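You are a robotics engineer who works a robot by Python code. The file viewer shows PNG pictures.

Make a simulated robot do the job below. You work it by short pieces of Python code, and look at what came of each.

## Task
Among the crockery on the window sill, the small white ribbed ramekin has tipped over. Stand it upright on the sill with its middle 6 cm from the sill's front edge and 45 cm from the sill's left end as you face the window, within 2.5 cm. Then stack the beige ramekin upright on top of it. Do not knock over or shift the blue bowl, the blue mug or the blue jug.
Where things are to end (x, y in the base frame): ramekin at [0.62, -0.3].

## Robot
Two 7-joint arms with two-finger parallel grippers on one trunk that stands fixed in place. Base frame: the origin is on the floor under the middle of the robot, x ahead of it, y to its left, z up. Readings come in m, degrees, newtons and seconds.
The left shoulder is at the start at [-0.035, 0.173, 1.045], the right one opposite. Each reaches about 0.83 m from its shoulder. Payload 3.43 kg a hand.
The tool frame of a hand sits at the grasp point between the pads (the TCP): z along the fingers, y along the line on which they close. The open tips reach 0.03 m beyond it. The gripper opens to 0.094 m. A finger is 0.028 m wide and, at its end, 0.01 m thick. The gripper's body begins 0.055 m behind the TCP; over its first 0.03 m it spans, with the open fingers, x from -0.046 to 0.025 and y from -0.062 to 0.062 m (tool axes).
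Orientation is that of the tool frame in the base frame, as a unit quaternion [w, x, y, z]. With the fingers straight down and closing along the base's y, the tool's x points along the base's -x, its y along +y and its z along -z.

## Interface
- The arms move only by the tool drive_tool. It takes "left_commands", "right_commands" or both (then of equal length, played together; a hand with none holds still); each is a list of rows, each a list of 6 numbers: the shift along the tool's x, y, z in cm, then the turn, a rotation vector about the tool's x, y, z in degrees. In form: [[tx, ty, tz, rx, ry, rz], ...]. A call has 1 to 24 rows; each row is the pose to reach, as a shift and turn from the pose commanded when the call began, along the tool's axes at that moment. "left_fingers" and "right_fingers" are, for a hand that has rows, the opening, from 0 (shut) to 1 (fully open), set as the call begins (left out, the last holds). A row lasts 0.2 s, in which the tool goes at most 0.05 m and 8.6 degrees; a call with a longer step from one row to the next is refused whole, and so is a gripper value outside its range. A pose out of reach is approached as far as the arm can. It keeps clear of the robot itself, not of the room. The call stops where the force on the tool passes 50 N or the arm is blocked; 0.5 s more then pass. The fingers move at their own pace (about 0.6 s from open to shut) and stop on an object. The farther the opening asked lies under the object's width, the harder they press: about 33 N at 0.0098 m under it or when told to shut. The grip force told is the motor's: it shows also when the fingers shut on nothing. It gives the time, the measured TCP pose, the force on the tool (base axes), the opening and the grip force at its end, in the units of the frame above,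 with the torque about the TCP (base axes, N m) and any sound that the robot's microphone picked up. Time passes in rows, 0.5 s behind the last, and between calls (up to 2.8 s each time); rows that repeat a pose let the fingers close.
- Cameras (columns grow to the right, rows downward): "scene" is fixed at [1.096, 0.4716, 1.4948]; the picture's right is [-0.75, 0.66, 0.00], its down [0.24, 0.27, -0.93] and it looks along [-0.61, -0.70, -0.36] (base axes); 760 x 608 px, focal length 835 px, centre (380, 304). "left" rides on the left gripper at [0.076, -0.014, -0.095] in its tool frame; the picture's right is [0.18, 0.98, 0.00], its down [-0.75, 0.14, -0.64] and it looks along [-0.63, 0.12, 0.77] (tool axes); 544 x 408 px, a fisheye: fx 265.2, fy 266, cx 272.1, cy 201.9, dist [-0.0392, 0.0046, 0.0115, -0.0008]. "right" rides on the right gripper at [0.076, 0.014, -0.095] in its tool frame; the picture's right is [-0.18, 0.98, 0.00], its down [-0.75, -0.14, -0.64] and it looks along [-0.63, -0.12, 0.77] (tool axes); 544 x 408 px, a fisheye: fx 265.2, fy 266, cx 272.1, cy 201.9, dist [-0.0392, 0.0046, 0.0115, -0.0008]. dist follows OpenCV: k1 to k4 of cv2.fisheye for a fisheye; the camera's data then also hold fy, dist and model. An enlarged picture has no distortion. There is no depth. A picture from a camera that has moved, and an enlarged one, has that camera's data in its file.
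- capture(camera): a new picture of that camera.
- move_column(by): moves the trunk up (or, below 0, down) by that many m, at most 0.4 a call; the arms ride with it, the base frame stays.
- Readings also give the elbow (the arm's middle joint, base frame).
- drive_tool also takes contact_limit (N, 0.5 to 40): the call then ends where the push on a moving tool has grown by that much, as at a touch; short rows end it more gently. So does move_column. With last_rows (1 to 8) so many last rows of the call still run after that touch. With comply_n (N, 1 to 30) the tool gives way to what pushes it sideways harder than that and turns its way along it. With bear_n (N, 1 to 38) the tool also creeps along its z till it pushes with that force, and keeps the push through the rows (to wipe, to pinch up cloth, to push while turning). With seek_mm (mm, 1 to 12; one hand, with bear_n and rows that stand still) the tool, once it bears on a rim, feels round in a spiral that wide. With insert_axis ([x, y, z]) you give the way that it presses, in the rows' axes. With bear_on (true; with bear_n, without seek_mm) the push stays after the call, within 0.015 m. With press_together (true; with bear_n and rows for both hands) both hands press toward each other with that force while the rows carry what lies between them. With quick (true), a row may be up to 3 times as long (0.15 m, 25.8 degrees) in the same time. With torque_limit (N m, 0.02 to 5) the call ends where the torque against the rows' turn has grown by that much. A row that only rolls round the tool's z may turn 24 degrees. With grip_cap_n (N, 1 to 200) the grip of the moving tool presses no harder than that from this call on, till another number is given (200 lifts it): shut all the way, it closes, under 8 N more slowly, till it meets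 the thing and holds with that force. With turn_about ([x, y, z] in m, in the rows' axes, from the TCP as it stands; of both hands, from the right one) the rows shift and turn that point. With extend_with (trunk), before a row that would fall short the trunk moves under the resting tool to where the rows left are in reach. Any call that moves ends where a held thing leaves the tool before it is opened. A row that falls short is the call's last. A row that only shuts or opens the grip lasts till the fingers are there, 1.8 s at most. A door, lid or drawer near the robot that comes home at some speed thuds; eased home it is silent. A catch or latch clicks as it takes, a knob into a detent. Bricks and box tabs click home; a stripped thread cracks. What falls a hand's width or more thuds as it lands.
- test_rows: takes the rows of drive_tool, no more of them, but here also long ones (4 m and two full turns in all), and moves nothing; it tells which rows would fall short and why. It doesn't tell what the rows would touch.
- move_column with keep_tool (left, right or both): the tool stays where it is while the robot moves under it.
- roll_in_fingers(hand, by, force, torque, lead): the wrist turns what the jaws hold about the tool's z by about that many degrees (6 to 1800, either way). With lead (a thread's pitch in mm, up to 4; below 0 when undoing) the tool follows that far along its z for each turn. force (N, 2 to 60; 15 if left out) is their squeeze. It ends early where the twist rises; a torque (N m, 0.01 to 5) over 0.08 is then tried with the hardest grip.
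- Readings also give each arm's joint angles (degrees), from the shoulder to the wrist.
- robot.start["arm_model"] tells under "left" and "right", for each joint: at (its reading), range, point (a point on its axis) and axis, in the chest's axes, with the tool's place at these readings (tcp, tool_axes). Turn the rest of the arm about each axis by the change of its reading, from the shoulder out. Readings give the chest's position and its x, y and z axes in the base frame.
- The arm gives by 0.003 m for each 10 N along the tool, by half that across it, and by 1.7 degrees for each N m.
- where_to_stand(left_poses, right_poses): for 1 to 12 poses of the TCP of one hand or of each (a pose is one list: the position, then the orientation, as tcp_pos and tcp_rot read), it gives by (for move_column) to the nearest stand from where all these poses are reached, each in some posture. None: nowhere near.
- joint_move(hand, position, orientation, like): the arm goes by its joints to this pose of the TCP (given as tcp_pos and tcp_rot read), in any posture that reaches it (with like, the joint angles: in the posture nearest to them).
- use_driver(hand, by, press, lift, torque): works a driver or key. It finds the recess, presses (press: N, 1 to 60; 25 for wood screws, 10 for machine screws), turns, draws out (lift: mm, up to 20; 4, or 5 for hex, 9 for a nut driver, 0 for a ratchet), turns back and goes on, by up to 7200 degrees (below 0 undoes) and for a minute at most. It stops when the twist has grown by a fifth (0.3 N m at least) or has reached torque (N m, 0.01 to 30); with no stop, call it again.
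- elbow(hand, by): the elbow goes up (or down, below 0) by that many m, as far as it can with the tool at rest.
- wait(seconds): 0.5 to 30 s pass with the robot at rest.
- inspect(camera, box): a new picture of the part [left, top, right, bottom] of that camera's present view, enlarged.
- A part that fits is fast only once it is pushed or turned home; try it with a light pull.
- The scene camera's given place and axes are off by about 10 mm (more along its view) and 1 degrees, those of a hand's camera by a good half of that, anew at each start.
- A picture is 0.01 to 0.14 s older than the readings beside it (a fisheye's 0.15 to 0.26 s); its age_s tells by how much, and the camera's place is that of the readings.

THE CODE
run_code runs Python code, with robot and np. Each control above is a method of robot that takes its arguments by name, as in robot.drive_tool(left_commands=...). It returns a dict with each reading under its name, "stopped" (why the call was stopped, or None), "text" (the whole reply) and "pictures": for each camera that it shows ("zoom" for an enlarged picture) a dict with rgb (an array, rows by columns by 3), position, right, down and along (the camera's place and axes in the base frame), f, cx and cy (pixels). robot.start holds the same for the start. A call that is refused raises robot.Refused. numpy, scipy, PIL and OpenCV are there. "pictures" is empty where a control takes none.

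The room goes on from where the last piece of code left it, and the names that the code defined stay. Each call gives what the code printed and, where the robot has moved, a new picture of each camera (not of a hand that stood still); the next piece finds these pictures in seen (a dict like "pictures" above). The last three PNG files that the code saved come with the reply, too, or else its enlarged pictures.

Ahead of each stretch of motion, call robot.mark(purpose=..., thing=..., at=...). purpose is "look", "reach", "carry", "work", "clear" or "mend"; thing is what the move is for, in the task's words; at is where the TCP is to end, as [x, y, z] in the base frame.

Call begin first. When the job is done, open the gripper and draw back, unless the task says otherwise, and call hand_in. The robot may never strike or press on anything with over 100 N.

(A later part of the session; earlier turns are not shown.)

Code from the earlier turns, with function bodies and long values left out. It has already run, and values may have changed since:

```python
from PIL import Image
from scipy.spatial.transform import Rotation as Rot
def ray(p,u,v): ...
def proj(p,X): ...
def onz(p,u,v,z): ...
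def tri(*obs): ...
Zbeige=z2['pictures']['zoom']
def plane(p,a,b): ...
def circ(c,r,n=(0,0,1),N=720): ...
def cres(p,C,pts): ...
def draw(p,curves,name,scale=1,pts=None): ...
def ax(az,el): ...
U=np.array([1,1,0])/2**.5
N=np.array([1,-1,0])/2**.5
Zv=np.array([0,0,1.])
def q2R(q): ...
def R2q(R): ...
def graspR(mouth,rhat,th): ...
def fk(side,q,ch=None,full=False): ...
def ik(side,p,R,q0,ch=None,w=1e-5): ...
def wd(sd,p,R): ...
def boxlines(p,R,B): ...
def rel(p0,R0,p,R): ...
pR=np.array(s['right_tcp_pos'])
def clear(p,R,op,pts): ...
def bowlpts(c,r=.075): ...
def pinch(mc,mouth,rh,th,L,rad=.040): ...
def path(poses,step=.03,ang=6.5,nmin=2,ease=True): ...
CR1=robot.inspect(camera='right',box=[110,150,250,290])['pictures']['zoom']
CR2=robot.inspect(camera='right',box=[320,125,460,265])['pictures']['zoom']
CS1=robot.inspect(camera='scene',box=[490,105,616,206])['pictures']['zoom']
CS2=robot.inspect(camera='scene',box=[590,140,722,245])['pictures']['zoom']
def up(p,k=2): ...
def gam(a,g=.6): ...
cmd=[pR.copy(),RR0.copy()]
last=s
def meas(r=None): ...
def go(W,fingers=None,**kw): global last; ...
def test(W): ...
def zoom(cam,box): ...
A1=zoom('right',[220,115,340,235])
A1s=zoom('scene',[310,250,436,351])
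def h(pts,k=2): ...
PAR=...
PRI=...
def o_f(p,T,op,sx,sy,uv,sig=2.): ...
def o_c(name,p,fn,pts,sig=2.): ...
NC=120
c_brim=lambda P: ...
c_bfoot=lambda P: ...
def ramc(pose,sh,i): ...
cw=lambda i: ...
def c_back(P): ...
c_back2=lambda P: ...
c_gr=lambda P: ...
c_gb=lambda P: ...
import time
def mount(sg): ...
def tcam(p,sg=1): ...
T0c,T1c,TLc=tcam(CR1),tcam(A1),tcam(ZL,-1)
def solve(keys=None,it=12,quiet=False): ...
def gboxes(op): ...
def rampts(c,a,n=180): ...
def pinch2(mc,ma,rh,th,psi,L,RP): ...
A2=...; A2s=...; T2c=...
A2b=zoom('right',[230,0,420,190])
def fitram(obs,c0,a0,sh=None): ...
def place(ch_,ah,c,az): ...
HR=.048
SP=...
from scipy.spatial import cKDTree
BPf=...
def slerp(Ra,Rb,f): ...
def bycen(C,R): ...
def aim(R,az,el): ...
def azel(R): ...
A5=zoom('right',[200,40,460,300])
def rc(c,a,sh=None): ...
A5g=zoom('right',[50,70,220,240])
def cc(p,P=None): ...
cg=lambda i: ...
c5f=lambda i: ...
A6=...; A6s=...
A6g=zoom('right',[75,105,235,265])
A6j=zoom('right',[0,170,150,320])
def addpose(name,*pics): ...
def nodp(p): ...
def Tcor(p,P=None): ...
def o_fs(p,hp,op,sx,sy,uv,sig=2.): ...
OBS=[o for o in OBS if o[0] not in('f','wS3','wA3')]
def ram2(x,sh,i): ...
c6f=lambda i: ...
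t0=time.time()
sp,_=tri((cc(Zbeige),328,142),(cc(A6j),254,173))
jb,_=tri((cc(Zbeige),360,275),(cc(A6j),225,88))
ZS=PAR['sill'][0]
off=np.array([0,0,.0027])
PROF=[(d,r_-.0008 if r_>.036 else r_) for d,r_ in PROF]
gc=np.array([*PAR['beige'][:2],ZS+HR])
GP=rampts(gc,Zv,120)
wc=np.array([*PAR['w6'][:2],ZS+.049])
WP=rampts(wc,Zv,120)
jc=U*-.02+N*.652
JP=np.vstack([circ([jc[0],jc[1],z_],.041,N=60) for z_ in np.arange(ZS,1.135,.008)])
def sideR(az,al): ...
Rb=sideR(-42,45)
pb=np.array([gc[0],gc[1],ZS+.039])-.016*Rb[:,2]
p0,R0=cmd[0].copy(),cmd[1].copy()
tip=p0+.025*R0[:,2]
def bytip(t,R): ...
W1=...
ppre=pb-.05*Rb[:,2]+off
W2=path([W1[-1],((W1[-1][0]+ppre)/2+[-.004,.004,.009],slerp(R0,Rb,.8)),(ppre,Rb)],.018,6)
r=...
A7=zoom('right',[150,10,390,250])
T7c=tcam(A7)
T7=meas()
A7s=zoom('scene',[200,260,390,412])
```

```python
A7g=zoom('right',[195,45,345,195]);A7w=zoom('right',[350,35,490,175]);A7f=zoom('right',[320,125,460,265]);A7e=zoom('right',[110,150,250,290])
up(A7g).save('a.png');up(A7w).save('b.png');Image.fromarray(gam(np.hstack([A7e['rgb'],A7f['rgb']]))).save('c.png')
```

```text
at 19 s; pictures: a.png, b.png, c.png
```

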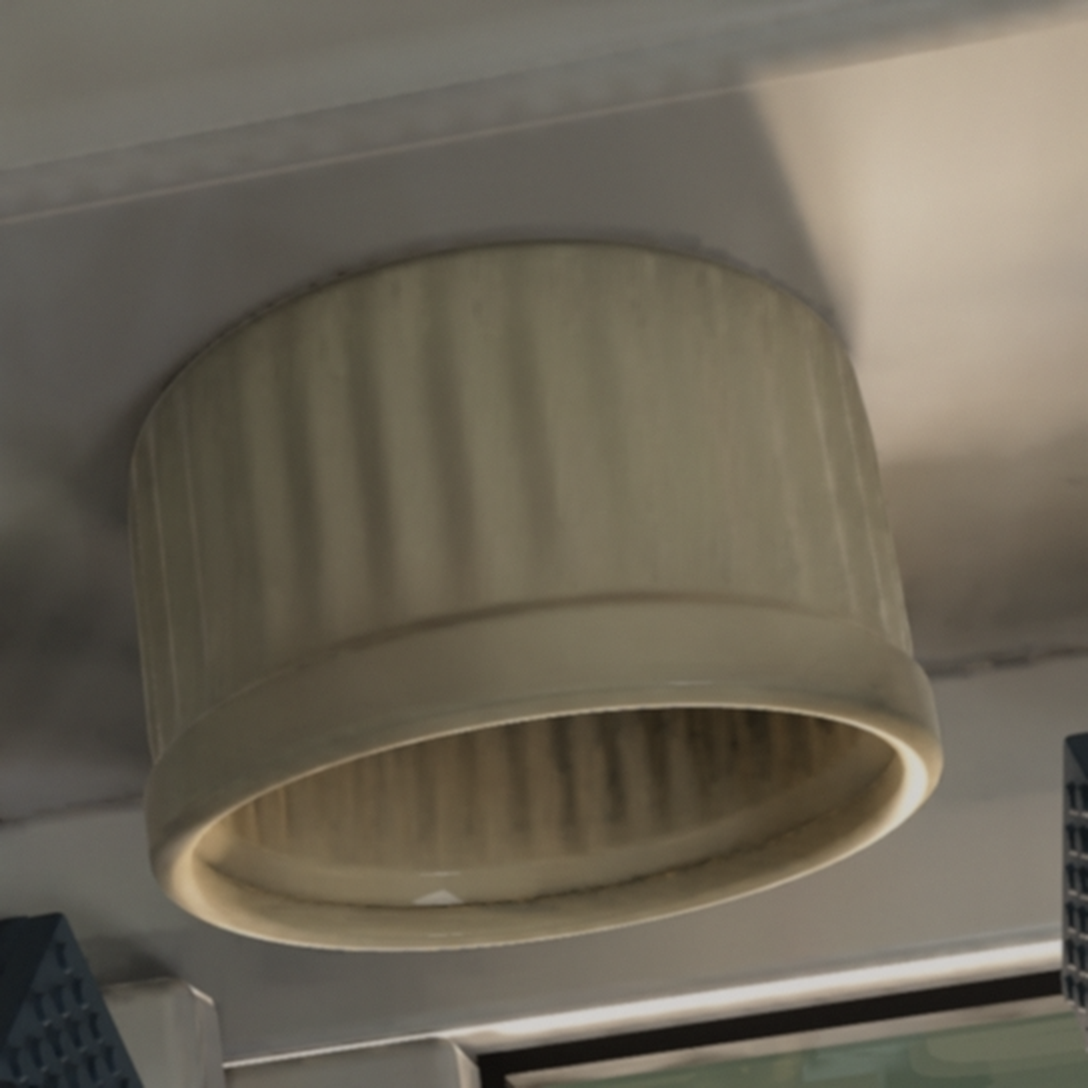

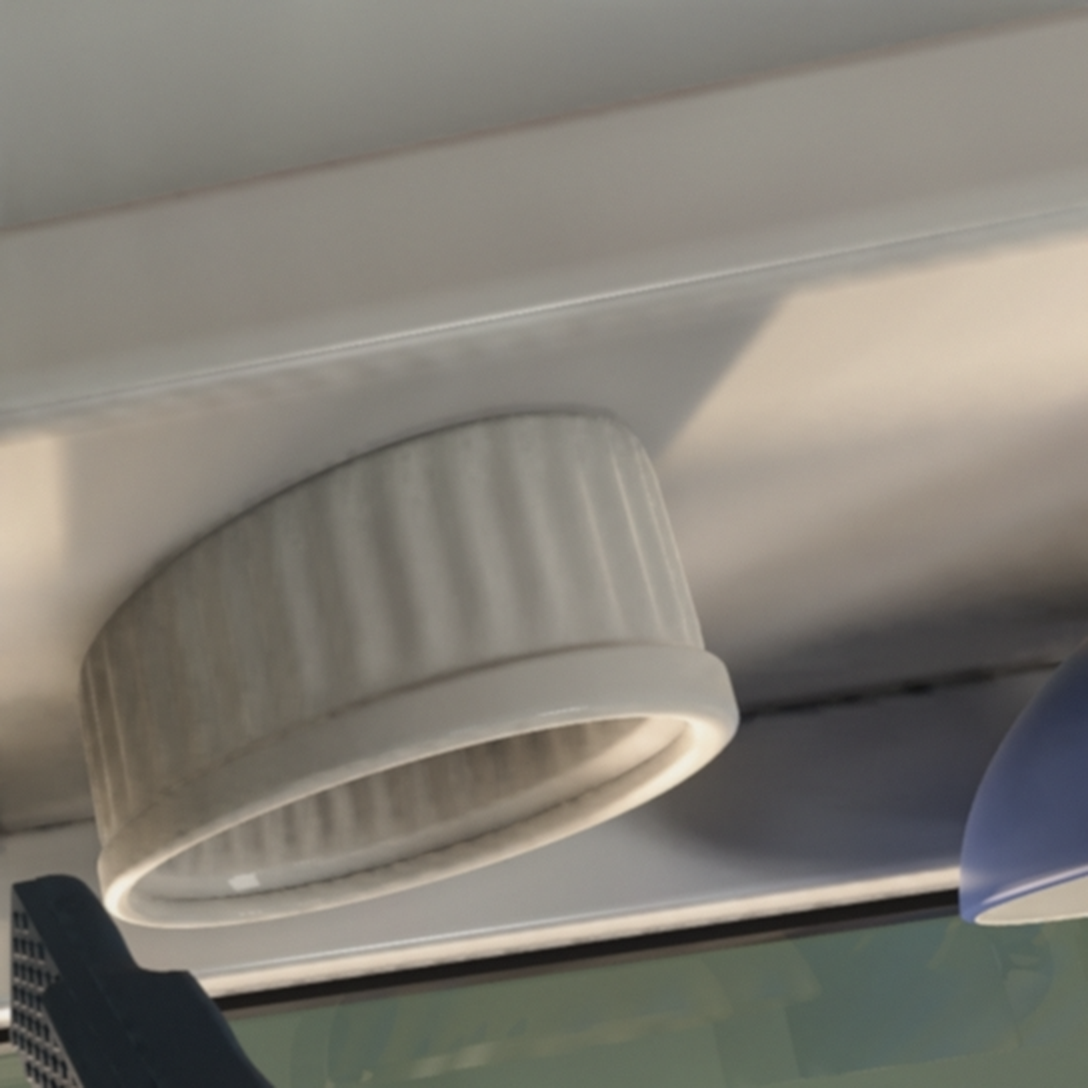

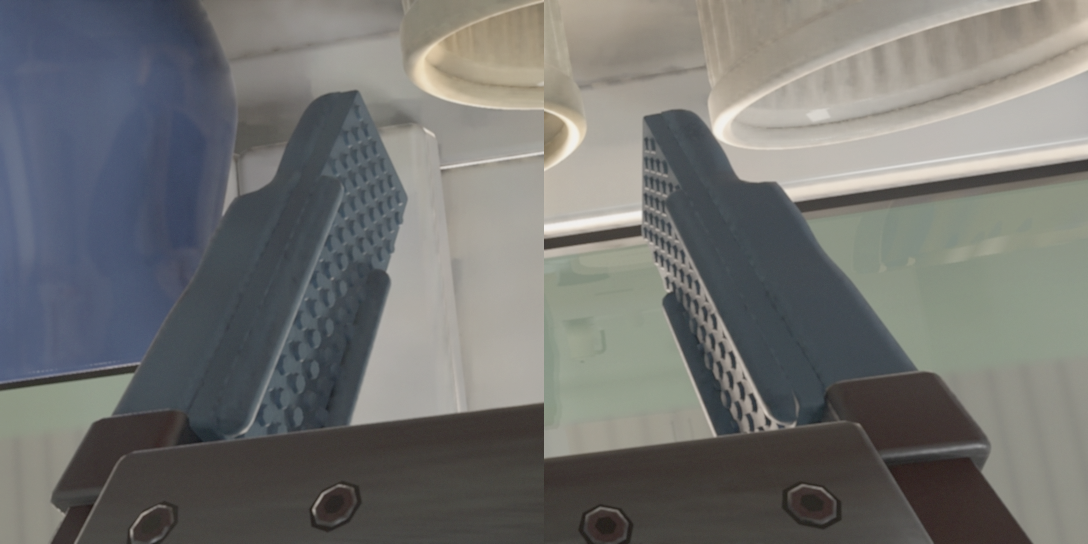

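```python
addpose('d7',A7,A7g,A7w)
o_c('g70',A7g,cg(0),h([(132,470),(160,398),(240,328),(340,279),(450,250),(560,241),(680,254),(780,289),(845,345)]),2)
o_c('g71',A7g,cg(1),h([(144,805),(170,745),(250,688),(360,642),(500,607),(640,594),(780,604),(880,634),(925,680)]),2)
o_c('g72',A7g,cg(2),h([(150,865),(190,915),(280,944),(400,951),(550,939),(700,910),(820,869),(900,824),(942,758)]),2)
PAR['w7']=np.array([.616,-.301])
c7f=lambda i:(lambda P:ram2(np.array([*P['w7'],P['sill'][0]+.002+P['wsh'][1],0,0]),P['wsh'],i))
o_c('w70',A7w,c7f(0),h([(81,690),(110,620),(190,548),(300,485),(420,436),(520,414),(600,419),(645,450)]),2)
o_c('w71',A7w,c7f(1),h([(98,865),(140,812),(240,755),(360,705),(500,663),(620,643),(700,649),(726,675)]),2)
o_c('w72',A7w,c7f(2),h([(103,900),(140,925),(240,923),(380,896),(520,853),(640,803),(710,762),(738,718)]),2)
o_c('w7s2',A7s,c7f(2),h([(123,875),(160,815),(250,762),(350,735),(470,726),(590,738),(690,776),(743,840)]),2.5)
o_c('w7s1',A7s,c7f(1),h([(140,965),(200,1008),(300,1035),(410,1043),(530,1033),(640,1000),(720,950)]),2.5)
o_fs(A7s,A7,.094,-1,-1,h([(711,283)])[0])
solve(it=6)
Tt=Tcor(A7);ZS=PAR['sill'][0]
gin=Tt[1].T@(np.array([*PAR['beige'][:2],ZS+.039])-Tt[0]);print('beige in tool',gin,'up in tool',Tt[1].T@Zv,'true-cmd',Tt[0]-cmd[0],np.degrees(Rot.from_matrix(Tt[1]@cmd[1].T).as_rotvec()))
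for uv in h([(147,835),(935,715)]):
    o,d=ray(cc(A7g),*uv);c=np.array([*PAR['beige'][:2]]);n=np.array([-d[1],d[0]]);print('silhouette',(c-o[:2])@n/np.linalg.norm(n))
```

```text
scene [ 0.0001  0.0003  0.0073  0.0046  0.0004 -0.0024] +- [0.0031 0.0024 0.0026 0.0023 0.003  0.0021]
right [-0.0007 -0.0023 -0.0112  0.0085 -0.0037  0.0075] +- [0.0004 0.0007 0.0008 0.0027 0.0026 0.002 ]
left [-0.0035 -0.0012 -0.0001  0.0025 -0.003   0.0011] +- [0.003  0.0029 0.0031 0.0054 0.005  0.0052]
fing [0.0135 0.0306 0.0009] +- [0.0002 0.0009 0.0001]
bowl [ 0.7547 -0.1586  1.096   0.074   0.0333] +- [0.0013 0.001  0.001  0.0003 0.001 ]
sill [1.025  0.7387 0.7807] +- [0.0011 0.0016 0.0046]
white [ 0.7341 -0.1381  1.0791  2.3534  0.0208] +- [0.0013 0.001  0.0011 0.0049 0.0072]
wsh [0.045  0.0471 0.0428 0.0107 0.0436] +- [0.0002 0.0003 0.0003 0.0003 0.003 ]
beige [ 0.5297 -0.3905  0.0463  0.0453  0.0433] +- [0.0009 0.0011 0.001  0.001  0.001 ]
d5 [-0.      0.0025  0.     -0.0012  0.0021 -0.0164] +- [0.0009 0.0008 0.0008 0.002  0.0021 0.0029]
d2 [-0.     -0.0003  0.0004  0.0002 -0.      0.0002] +- [0.0009 0.001  0.001  0.0019 0.0019 0.0019]
gsh [0.0449 0.0467 0.0431 0.0107 0.0432] +- [0.0002 0.0003 0.0003 0.0003 0.002 ]
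w5 [ 0.6222 -0.2985  1.0842  2.3022  1.3256] +- [0.001  0.001  0.0011 0.0282 0.007 ]
d1 [-0.0008 -0.0011 -0.0002 -0.0005  0.0005  0.0007] +- [0.0008 0.001  0.0009 0.0019 0.0017 0.002 ]
d0 [-0.0002 -0.0009 -0.0008  0.0006 -0.0004  0.0004] +- [0.0012 0.0011 0.0009 0.0018 0.0019 0.002 ]
d6 [ 0.0002 -0.0009  0.      0.0001 -0.0008  0.0008] +- [0.0009 0.0008 0.0009 0.0019 0.0019 0.0018]
w6 [ 0.6158 -0.3017  1.0749 -0.0172  0.0017] +- [0.001  0.001  0.0011 0.0068 0.0067]
d7 [ 0.0018 -0.0004 -0.0006  0.0021 -0.001   0.0017] +- [0.0009 0.0008 0.0008 0.002  0.0019 0.0017]
w7 [ 0.6159 -0.3021] +- [0.001 0.001]
5 [('brimS', 1.8), ('bfootS', 0.8), ('brimA', 1.0), ('bfootA', 0.7), ('wS0', 0.5), ('wS1', 0.7), ('wS2', 1.2), ('wA0', 0.6), ('wA1', 1.4), ('wA2', 0.8), ('backS', 0.1), ('backS2', 0.1), ('backL', 0.2), ('brimB', 0.7), ('bfootB', 0.5), ('wB0', 0.6), ('wB1', 1.3), ('wB2', 0.7), ('gS', 1.2), ('gbS', 0.6), ('gL', 0.7), ('gbL', 0.4), ('gbR', 1.5), ('gsS', 1.1), ('g50', 1.4), ('g51', 1.3), ('g52', 1.4), ('w5', 0.9), ('w5', 1.2), ('w5', 1.2), ('w5', 1.2), ('w5', 0.9), ('w5', 0.9), ('f', 0.6), ('f', 0.7), ('f', 0.3), ('f', 0.6), ('f', 0.1), ('f', 0.4), ('f', 0.2), ('f', 0.2), ('f', 0.6), ('fs', 0.4), ('fs', 0.3), ('fs', 0.3), ('f', 0.2), ('f', 0.3), ('f', 0.1), ('fs', 0.6), ('fs', 0.2), ('fs', 0.3), ('fs', 0.2), ('fs', 0.3), ('g60', 0.6), ('g61', 1.2), ('g62', 1.7), ('w6', 0.6), ('w6', 0.8), ('w6', 0.9), ('w6', 0.7), ('w6', 0.7), ('w6', 0.2), ('w6z', 0.9), ('g70', 1.1), ('g71', 1.2), ('g72', 0.9), ('w70', 0.6), ('w71', 0.6), ('w72', 1.5), ('w7s2', 1.0), ('w7s1', 0.4), ('fs', 0.6)]
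beige in tool [-0.0002 -0.0034  0.0672] up in tool [-0.7021 -0.0012 -0.7121] true-cmd [ 0.0016  0.0018 -0.0022] [ 0.2201  0.3498 -0.0799]
silhouette 0.04501965369094946
silhouette -0.04503458417626399
at 19 s; pictures: none, as the robot has not moved
```

```python
p0,R0=cmd[0].copy(),cmd[1].copy();dz=gin[2]-.016
W=[(p0+R0@np.array([gin[0]*k,gin[1]*k,dz*f]),R0) for k,f in((.7,.15),(1,.32),(1,.5),(1,.68),(1,.85),(1,1))]
robot.mark(purpose='reach',thing='beige ramekin',at=[float(v) for v in W[-1][0]])
r=go(W,contact_limit=4.5)
A8=zoom('right',[165,55,385,275]);T8c=tcam(A8);A8s=zoom('scene',[200,260,390,412])
gcm=np.array([*PAR['beige'][:2],ZS+.002+PAR['gsh'][1]])
gh=Tt[1].T@(gcm-Tt[0])-np.array([gin[0],gin[1],dz]);gah=Tt[1].T@Zv
draw(cc(A8),rc(T8c[0]+T8c[1]@gh,T8c[1]@gah,PAR['gsh']),'a.png',2);draw(cc(A8s),[cg(i)(PAR) for i in range(3)],'b.png',1)
```

```text
stopped None | pos [ 0.5209 -0.3832  1.0768] err mm [ 0.8073  1.6744 -1.0555] deg [ 0.0967  0.5164 -0.0371]
{'time': 21.3, 'right_tcp_pos': [0.5209, -0.3832, 1.0768], 'right_tcp_rot': [0.353, 0.331, 0.864, -0.138], 'right_contact_force': [0.3, 0.0, -1.0], 'right_moment': [-0.01, 0.02, 0.01], 'right_grip_width': 0.0933, 'right_finger_force': 0.1, 'right_joint angles': [31.8, 21.5, 37.0, 87.7, -80.0, 52.8, 75.4], 'right_elbow': [0.1244, -0.3282, 1.2808], 'chest position': [-0.0649, 0.0005, 1.0486]}
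at 21 s; pictures: scene, right, a.png, b.png
```

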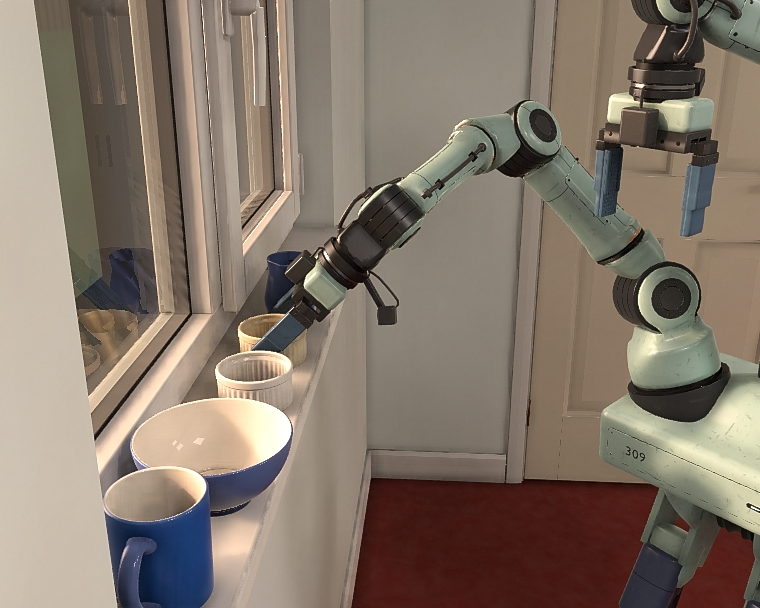

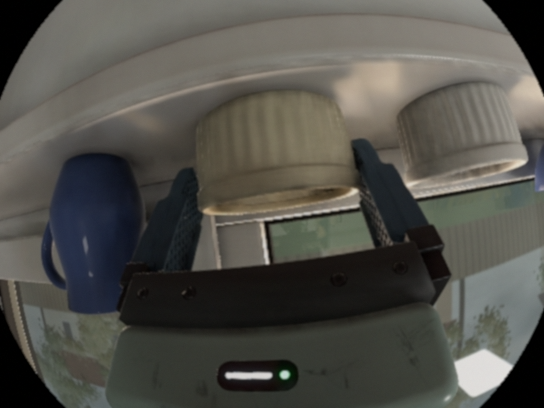

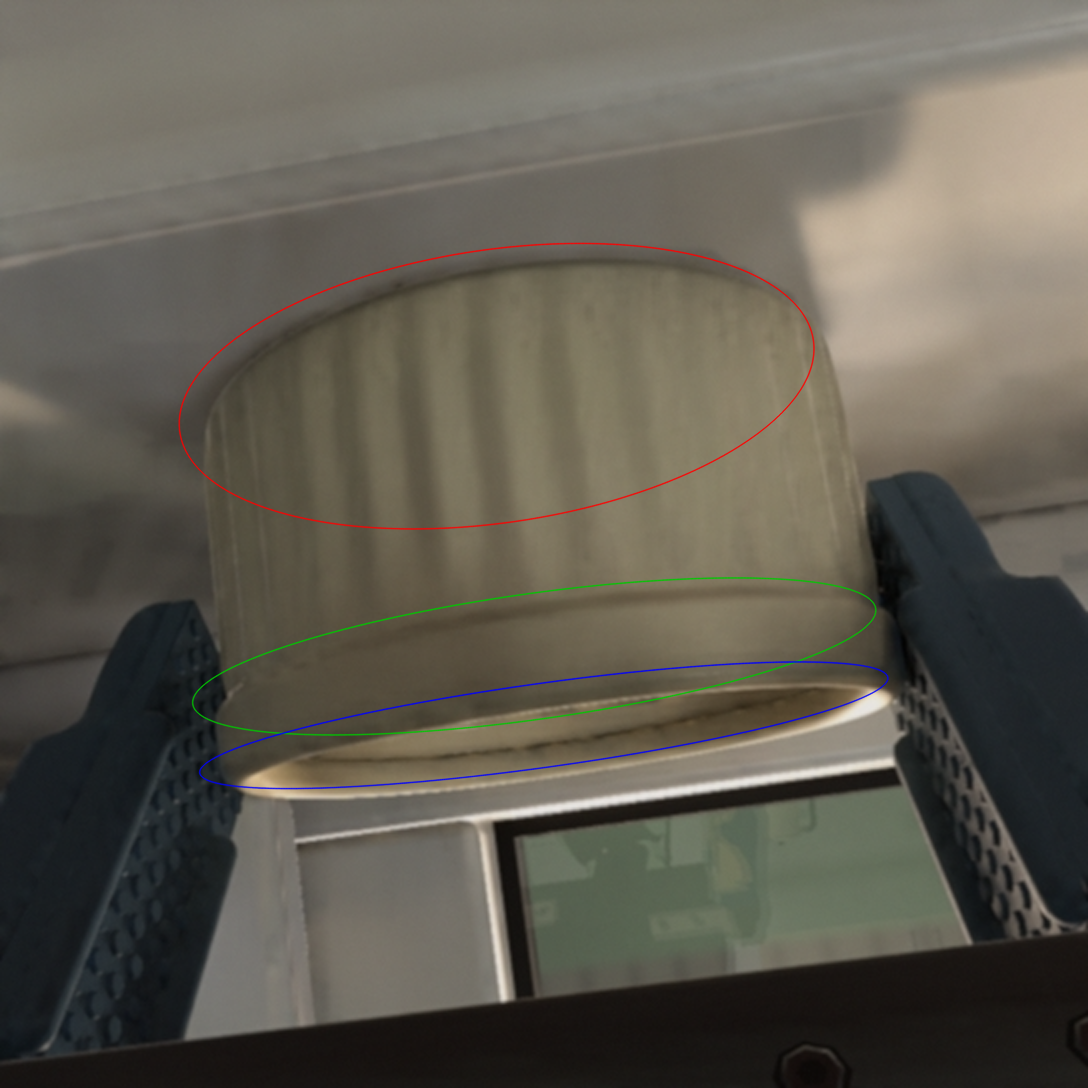

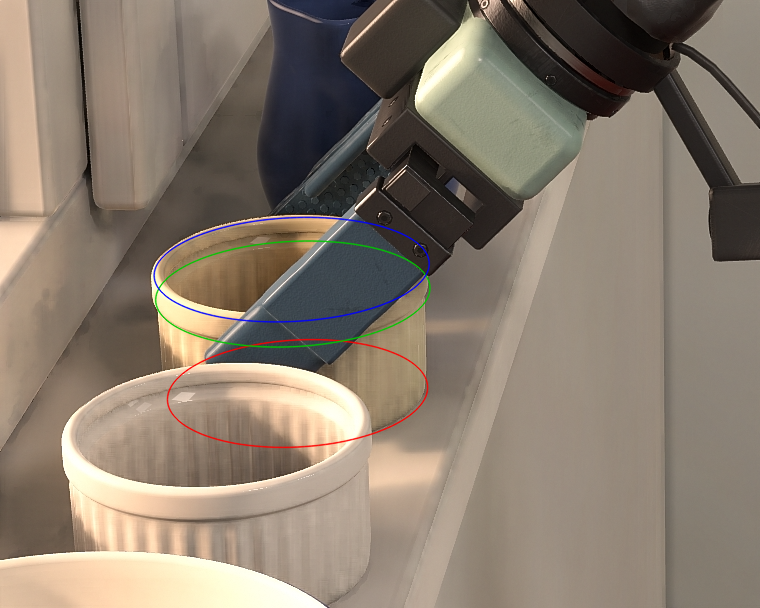

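```python
A8w=zoom('right',[385,60,535,210])
wcm=np.array([*PAR['w7'],ZS+.002+PAR['wsh'][1]])
wh=Tt[1].T@(wcm-Tt[0])-np.array([gin[0],gin[1],dz])
draw(cc(A8w),rc(T8c[0]+T8c[1]@wh,T8c[1]@gah),'a.png',2)
a=A7s['rgb'][200:460,130:450];b=A8s['rgb'][200:460,130:450]
Image.fromarray(np.dstack([a[...,1],b[...,1],b[...,1]])).resize((1280,1040),Image.LANCZOS).save('b.png')
print(T8c[0]-cmd[0],cmd[1].T@(T8c[0]-cmd[0]))
print(fk('right',last['right_joint angles'],(np.array(last['chest position']),np.array(last['chest axes']).T))[0]-cmd[0], fk('right',[29.2, 14.7, 36.8, 91.8, -75.3, 55.1, 75.1])[0]-ppre)
```

```text
[ 0.001   0.0002 -0.0028] [0.0016 0.0008 0.0024]
[ 0.0004  0.0008 -0.0002] [0.0002 0.0011 0.0003]
at 21 s; pictures: a.png, b.png
```

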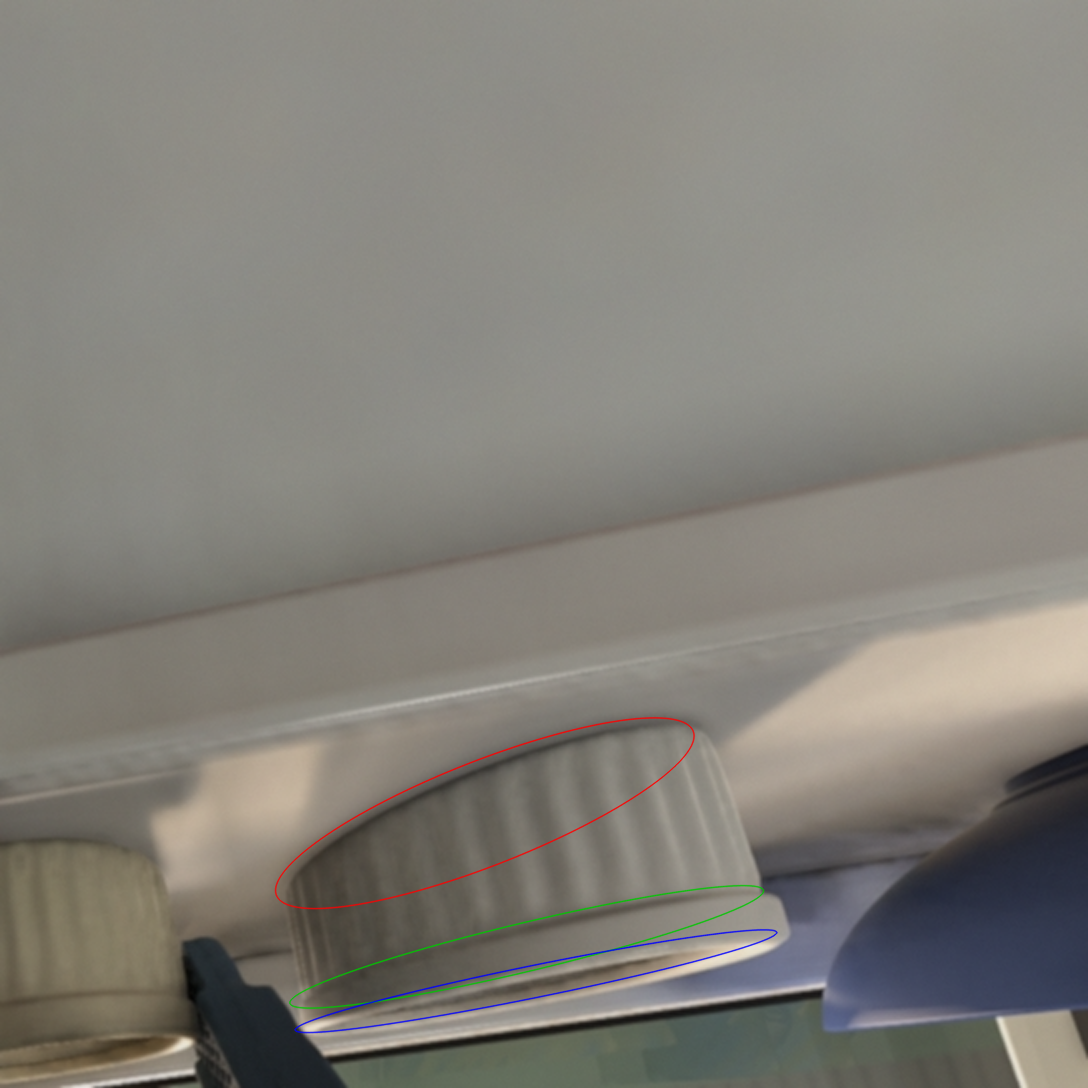

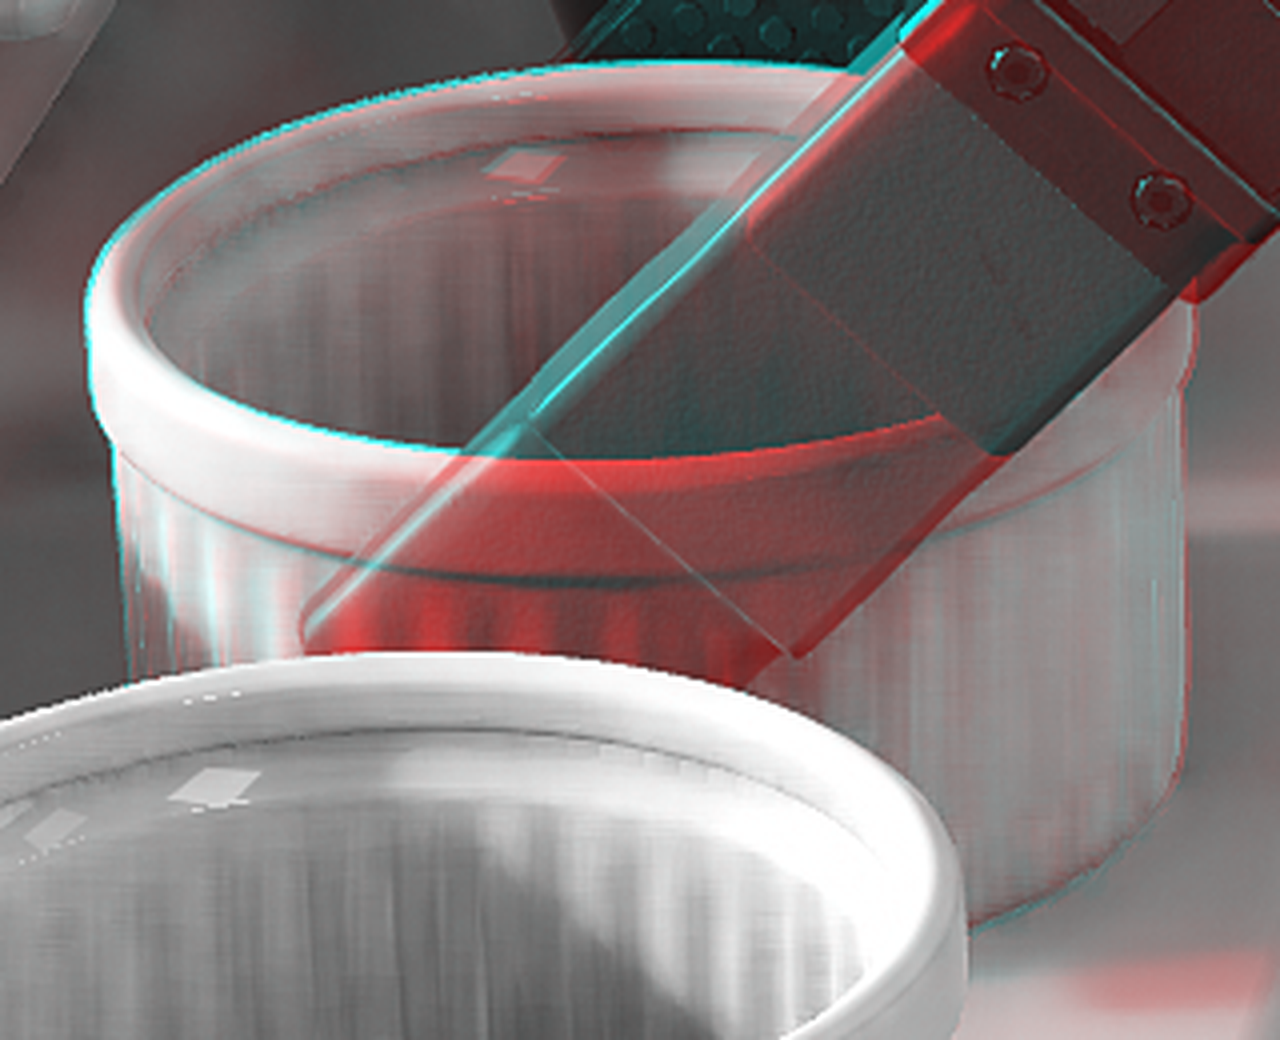

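```python
p0,R0=cmd[0].copy(),cmd[1].copy()
pc=p0+R0@np.array([0,.001,0])
robot.mark(purpose='reach',thing='beige ramekin',at=[float(v) for v in pc])
r=go([(pc,R0)]*2,fingers=0.7)
dl=np.r_[PAR['w7']-PAR['beige'][:2],0]+R0[:,1]*.001
pst=pc+dl+[0,0,.047]
W=path([(pc,R0),(pc+[0,0,.035]+dl*.02,R0),(pc+dl*.2+[0,0,.066],R0),(pc+dl*.7+[0,0,.070],R0),(pst+[0,0,.011],R0)],.016,6)
tW=cKDTree(WP)
for p,R in W: print(p,'beige-white %.4f'%tW.query(GP+(p-pc))[0].min(),'hand jug %.3f white %.3f bowl %.3f'%tuple(clear(p-off,R,.094,Q).min() for Q in(JP,WP,BPf)))
t_=test(W);print(t_)
if 'every row' in t_ and .083<r['right_grip_width']<.092 and r['right_finger_force']>15:
    robot.mark(purpose='carry',thing='beige ramekin',at=[float(v) for v in pst])
    r=go(W)
    A9=zoom('right',[160,0,390,230]);T9c=tcam(A9);A9s=zoom('scene',[180,290,340,418])
    up(A9).save('a.png');up(A9s).save('b.png')
```

```text
stopped None | pos [ 0.521  -0.384   1.0771] err mm [ 0.2381  0.1313 -0.7555] deg [ 0.0967  0.5164 -0.0371]
{'time': 21.8, 'right_tcp_pos': [0.521, -0.384, 1.0771], 'right_tcp_rot': [0.353, 0.331, 0.864, -0.138], 'right_contact_force': [-0.2, -0.5, 0.3], 'right_moment': [0.02, 0.01, -0.02], 'right_grip_width': 0.0882, 'right_finger_force': 33.2, 'right_joint angles': [31.7, 21.6, 37.0, 87.6, -80.2, 53.0, 75.5], 'right_elbow': [0.1243, -0.3286, 1.2842], 'chest position': [-0.065, 0.0005, 1.0486]}
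[ 0.5206 -0.3843  1.0926] beige-white 0.0342 hand jug 0.015 white 0.024 bowl 0.190
[ 0.5216 -0.3833  1.1074] beige-white 0.0341 hand jug 0.016 white 0.023 bowl 0.189
[ 0.5248 -0.38    1.1214] beige-white 0.0298 hand jug 0.021 white 0.023 bowl 0.185
[ 0.5303 -0.3743  1.1338] beige-white 0.0250 hand jug 0.029 white 0.028 bowl 0.179
[ 0.5379 -0.3665  1.1437] beige-white 0.0240 hand jug 0.041 white 0.035 bowl 0.169
[ 0.5473 -0.3568  1.1497] beige-white 0.0240 hand jug 0.054 white 0.041 bowl 0.156
[ 0.5575 -0.3464  1.1519] beige-white 0.0260 hand jug 0.069 white 0.046 bowl 0.142
[ 0.5678 -0.3358  1.1514] beige-white 0.0255 hand jug 0.083 white 0.053 bowl 0.128
[ 0.578  -0.3253  1.149 ] beige-white 0.0232 hand jug 0.098 white 0.050 bowl 0.113
[ 0.588  -0.315   1.1454] beige-white 0.0195 hand jug 0.112 white 0.040 bowl 0.098
[ 0.5978 -0.3049  1.1408] beige-white 0.0150 hand jug 0.126 white 0.032 bowl 0.083
[ 0.6076 -0.2949  1.1359] beige-white 0.0100 hand jug 0.140 white 0.028 bowl 0.069
every row is in reach
stopped None | pos [ 0.6076 -0.2941  1.1353] err mm [ 0.0453  0.8402 -0.5555] deg [-0.2105  0.1337  0.0457]
{'time': 24.9, 'right_tcp_pos': [0.6076, -0.2941, 1.1353], 'right_tcp_rot': [0.357, 0.33, 0.863, -0.139], 'right_contact_force': [-0.3, -1.2, -1.6], 'right_moment': [-0.01, 0.06, -0.02], 'right_grip_width': 0.0882, 'right_finger_force': 32.9, 'right_joint angles': [8.1, 39.1, 35.3, 53.7, -82.1, 72.0, 64.7], 'right_elbow': [0.2115, -0.2633, 1.2344], 'chest position': [-0.0649, 0.0004, 1.0486]}
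at 25 s; pictures: scene, right, a.png, b.png
```

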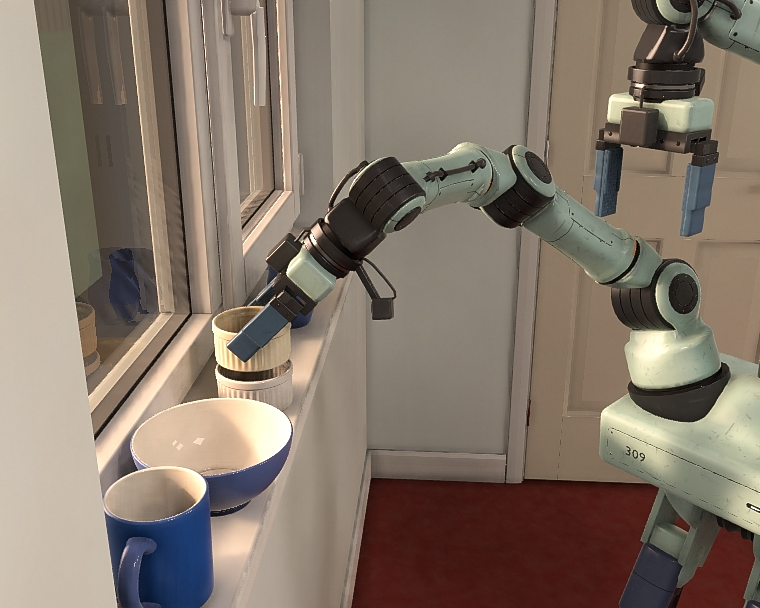

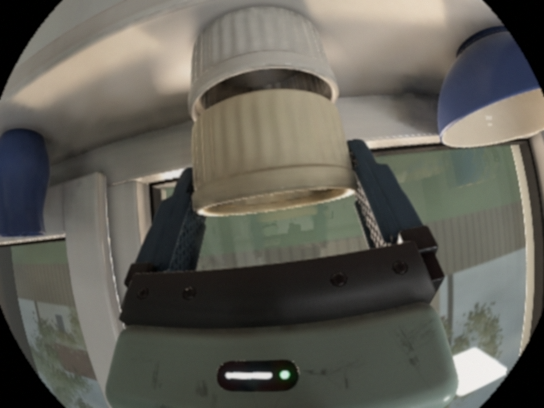

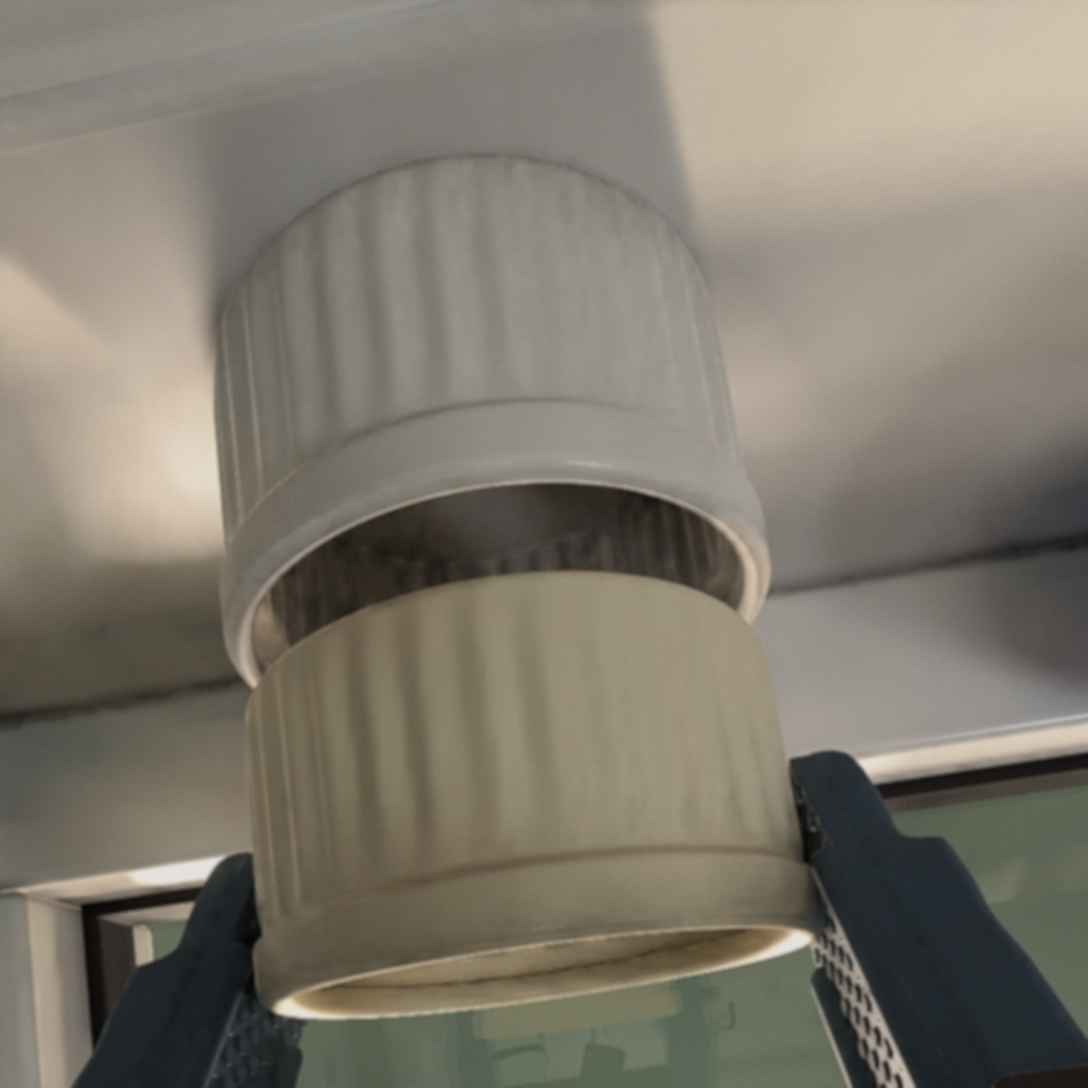

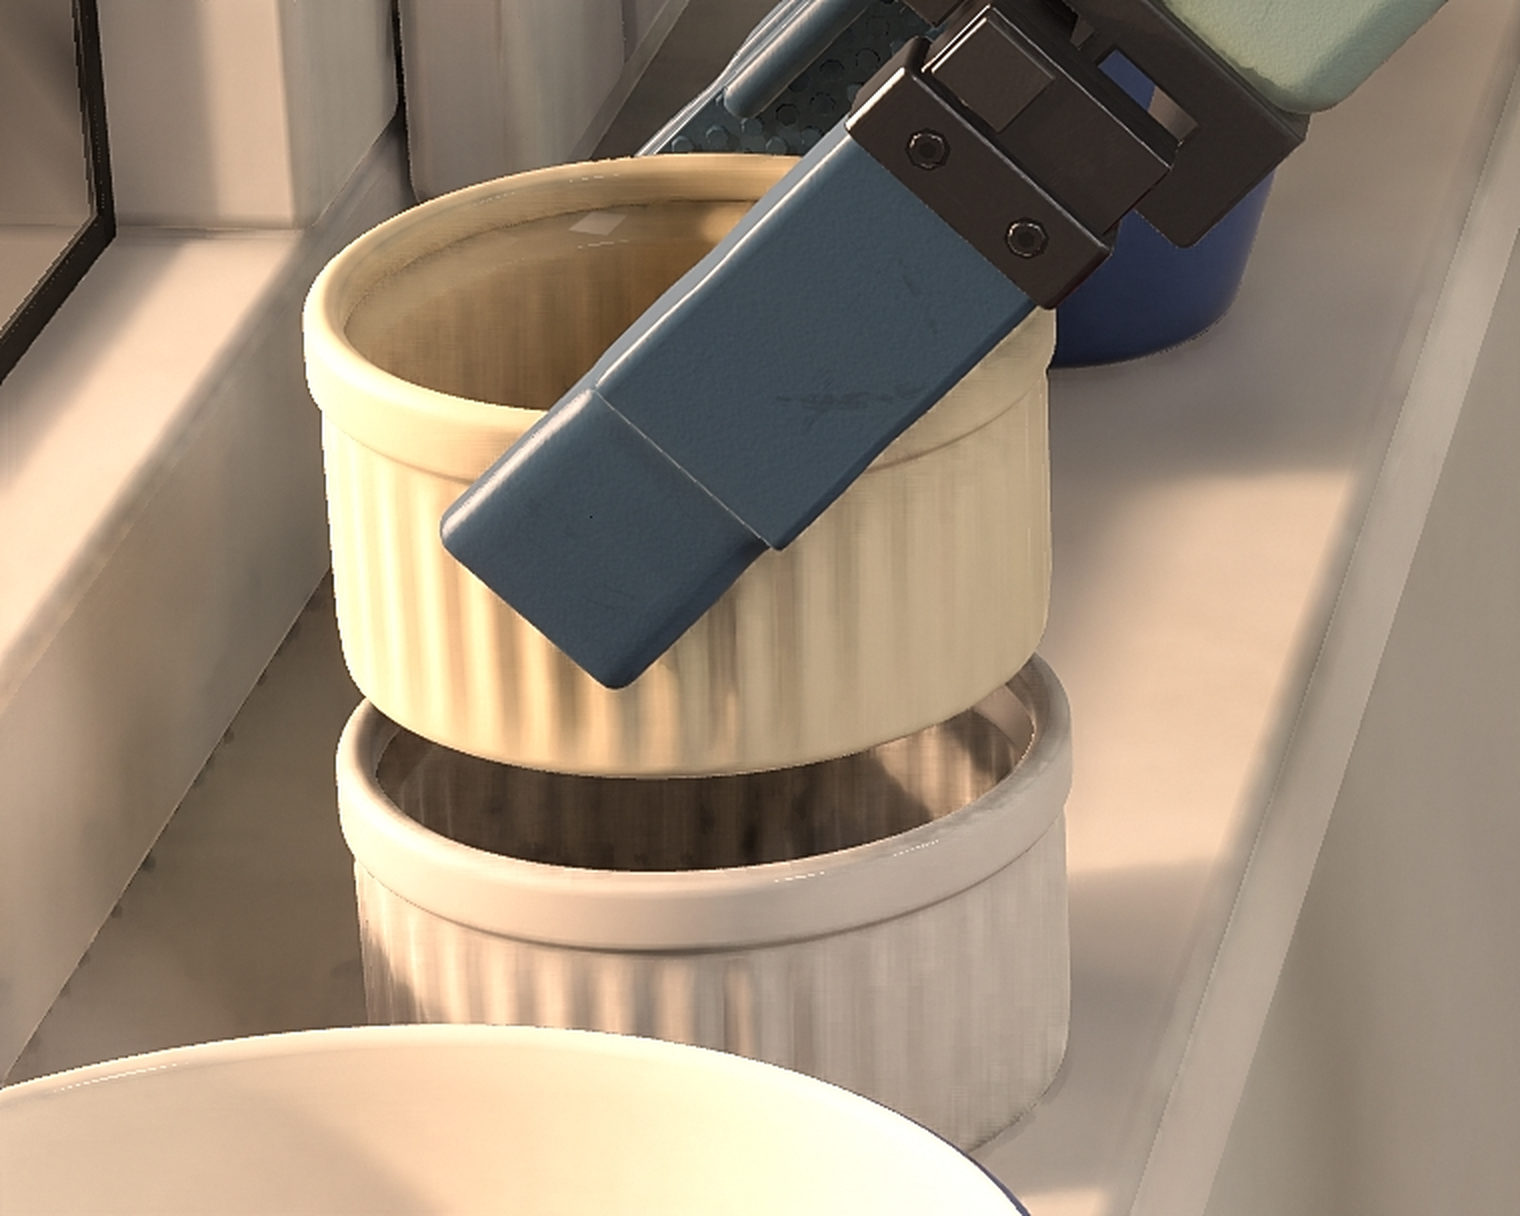

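```python
addpose('d9',A9)
OBSall=list(OBS);OBS=[]
PAR['g9']=np.array([*PAR['w7'],ZS+.107,0,0]);c9f=lambda i:(lambda P:ram2(P['g9'],P['gsh'],i))
o_c('w90',A9,c7f(0),h([(217,345),(245,275),(310,208),(400,165),(490,155),(580,170),(660,212),(705,275)]),2)
o_c('w91',A9,c7f(1),h([(222,575),(260,500),(340,442),(440,407),(540,398),(640,413),(720,453),(757,500)]),1.5)
o_c('w92',A9,c7f(2),h([(224,640),(245,682),(771,570),(757,615)]),1.5)
o_c('g90',A9,c9f(0),h([(246,725),(280,660),(360,610),(460,579),(560,570),(660,580),(730,605),(762,645)]),1.5)
o_c('g91',A9,c9f(1),h([(256,950),(300,920),(400,885),(520,860),(640,848),(740,850),(805,863)]),2)
o_c('g92',A9,c9f(2),h([(256,990),(300,1018),(400,1017),(520,1005),(650,984),(760,960),(808,943)]),2)
o_c('g9s2',A9s,c9f(2),h([(303,325),(335,255),(420,200),(540,166),(660,153),(780,155)]),2)
o_c('g9s1',A9s,c9f(1),h([(322,412),(380,455),(460,480),(890,468),(970,435),(1040,382)]),2)
o_c('g9s0',A9s,c9f(0),h([(345,665),(380,712),(460,752),(560,773),(680,779),(800,767),(900,740),(990,696),(1043,630)]),2)
o_c('w9s2',A9s,c7f(2),h([(335,765),(360,705),(1045,665),(1072,730)]),2)
o_c('w9s1',A9s,c7f(1),h([(360,868),(440,917),(550,944),(680,952),(800,942),(920,912),(1020,860)]),2)
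solve(['d9','g9','w7'])
d9=np.r_[PAR['w7'],ZS+.002+PAR['wsh'][1]]-(PAR['g9'][:3]-np.array([*PAR['g9'][3:],1])*(PAR['gsh'][1]+.002))
print('base to rim',d9,'u',d9@U,'n',d9@N,'tilt',np.degrees(PAR['g9'][3:]))
draw(cc(A9),[c9f(i)(PAR) for i in range(3)]+[c7f(i)(PAR) for i in range(3)],'a.png',2)
```

```text
d9 [-0.0018 -0.0008  0.0002  0.0006 -0.0006 -0.0011] +- [0.0005 0.0003 0.0004 0.0018 0.002  0.0019]
g9 [ 0.6155 -0.3033  1.1322 -0.0089  0.0145] +- [0.0003 0.0004 0.0002 0.0043 0.0039]
w7 [ 0.6161 -0.3029] +- [0.0003 0.0003]
6 [('w90', 1.0), ('w91', 1.3), ('w92', 1.1), ('g90', 1.6), ('g91', 1.4), ('g92', 3.1), ('g9s2', 1.1), ('g9s1', 1.2), ('g9s0', 0.7), ('w9s2', 1.6), ('w9s1', 0.6)]
base to rim [ 0.0002  0.0011 -0.0094] u 0.0009056571240788451 n -0.0006571284026434178 tilt [-0.5083  0.8297]
at 25 s; pictures: a.png
```

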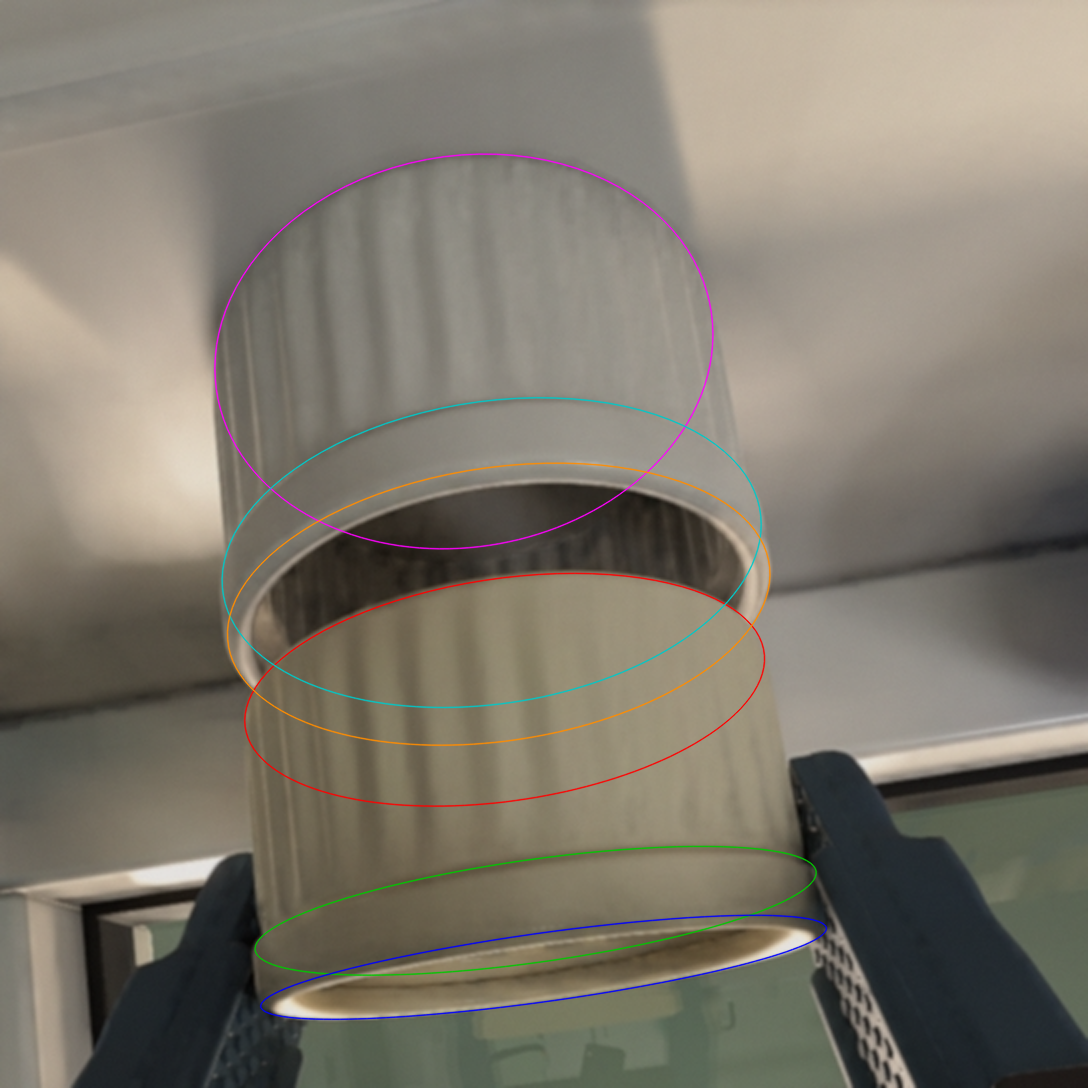

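```python
p0,R0=cmd[0].copy(),cmd[1].copy()
W=[(p0+[d9[0],d9[1],-z_/1000],R0) for z_ in(3.5,6.5,8.5,9.7,10.8,11.9,13,14.1,15.2,16.3)]
robot.mark(purpose='carry',thing='beige ramekin',at=[float(v) for v in p0+[d9[0],d9[1],-.0115]])
r=go(W,contact_limit=3.5);print('went',meas()[0]-p0)
A10=zoom('right',[160,0,390,230]);A10s=zoom('scene',[180,290,340,418])
up(A10).save('a.png');up(A10s).save('b.png')
```

```text
stopped stopped in row 9 (right hand): the force on the tool changed by as much as was asked; the commanded pose now lies on the row's line, as far along as the tool got | pos [ 0.6095 -0.2937  1.1242] err mm [1.7695 0.1352 4.6445] deg [-0.1348  0.3315  0.0143]
{'time': 27.3, 'right_tcp_pos': [0.6095, -0.2937, 1.1242], 'right_tcp_rot': [0.355, 0.33, 0.863, -0.139], 'right_contact_force': [-0.1, -1.1, 0.0], 'right_moment': [0.02, 0.01, 0.02], 'right_grip_width': 0.0882, 'right_finger_force': 33.8, 'right_joint angles': [8.6, 39.2, 34.7, 55.8, -82.4, 70.7, 66.6], 'right_elbow': [0.2137, -0.2667, 1.2349], 'chest position': [-0.0649, 0.0005, 1.0486]}
time: 27.3
left_tcp_pos: [0.2974, -0.004, 1.2811]
left_tcp_rot: [0.0, -0.001, 1.0, 0.0]
left_contact_force: [0.7, -0.6, 0.4]
left_moment: [-0.03, -0.01, 0.0]
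left_grip_width: 0.0942
left_finger_force: 0.0
left_joint angles: [-63.4, 23.2, -24.7, 56.0, -10.1, 111.0, 35.9]
left_elbow: [0.081, 0.147, 1.3498]
right_tcp_pos: [0.6095, -0.2937, 1.1242]
right_tcp_rot: [0.355, 0.33, 0.863, -0.139]
right_contact_force: [-0.1, -1.1, 0.0]
right_moment: [0.02, 0.01, 0.02]
right_grip_width: 0.0882
right_finger_force: 33.8
right_joint angles: [8.6, 39.2, 34.7, 55.8, -82.4, 70.7, 66.6]
right_elbow: [0.2137, -0.2667, 1.2349]
right joints allow a turn about the tool's z of: [100.0, -230.0]
trunk travel left (down, up): [-0.318, 0.017]
chest position: [-0.0649, 0.0005, 1.0486]
chest axes: [[0.9952, 0.0, -0.0978], [0.0, 1.0, 0.0], [0.0978, 0.0, 0.9952]]
stopped in row 9 (right hand): the force on the tool changed by as much as was asked; the commanded pose now lies on the row's line, as far along as the tool got
went [ 0.0019  0.0012 -0.0117]
at 27 s; pictures: scene, right, a.png, b.png
```

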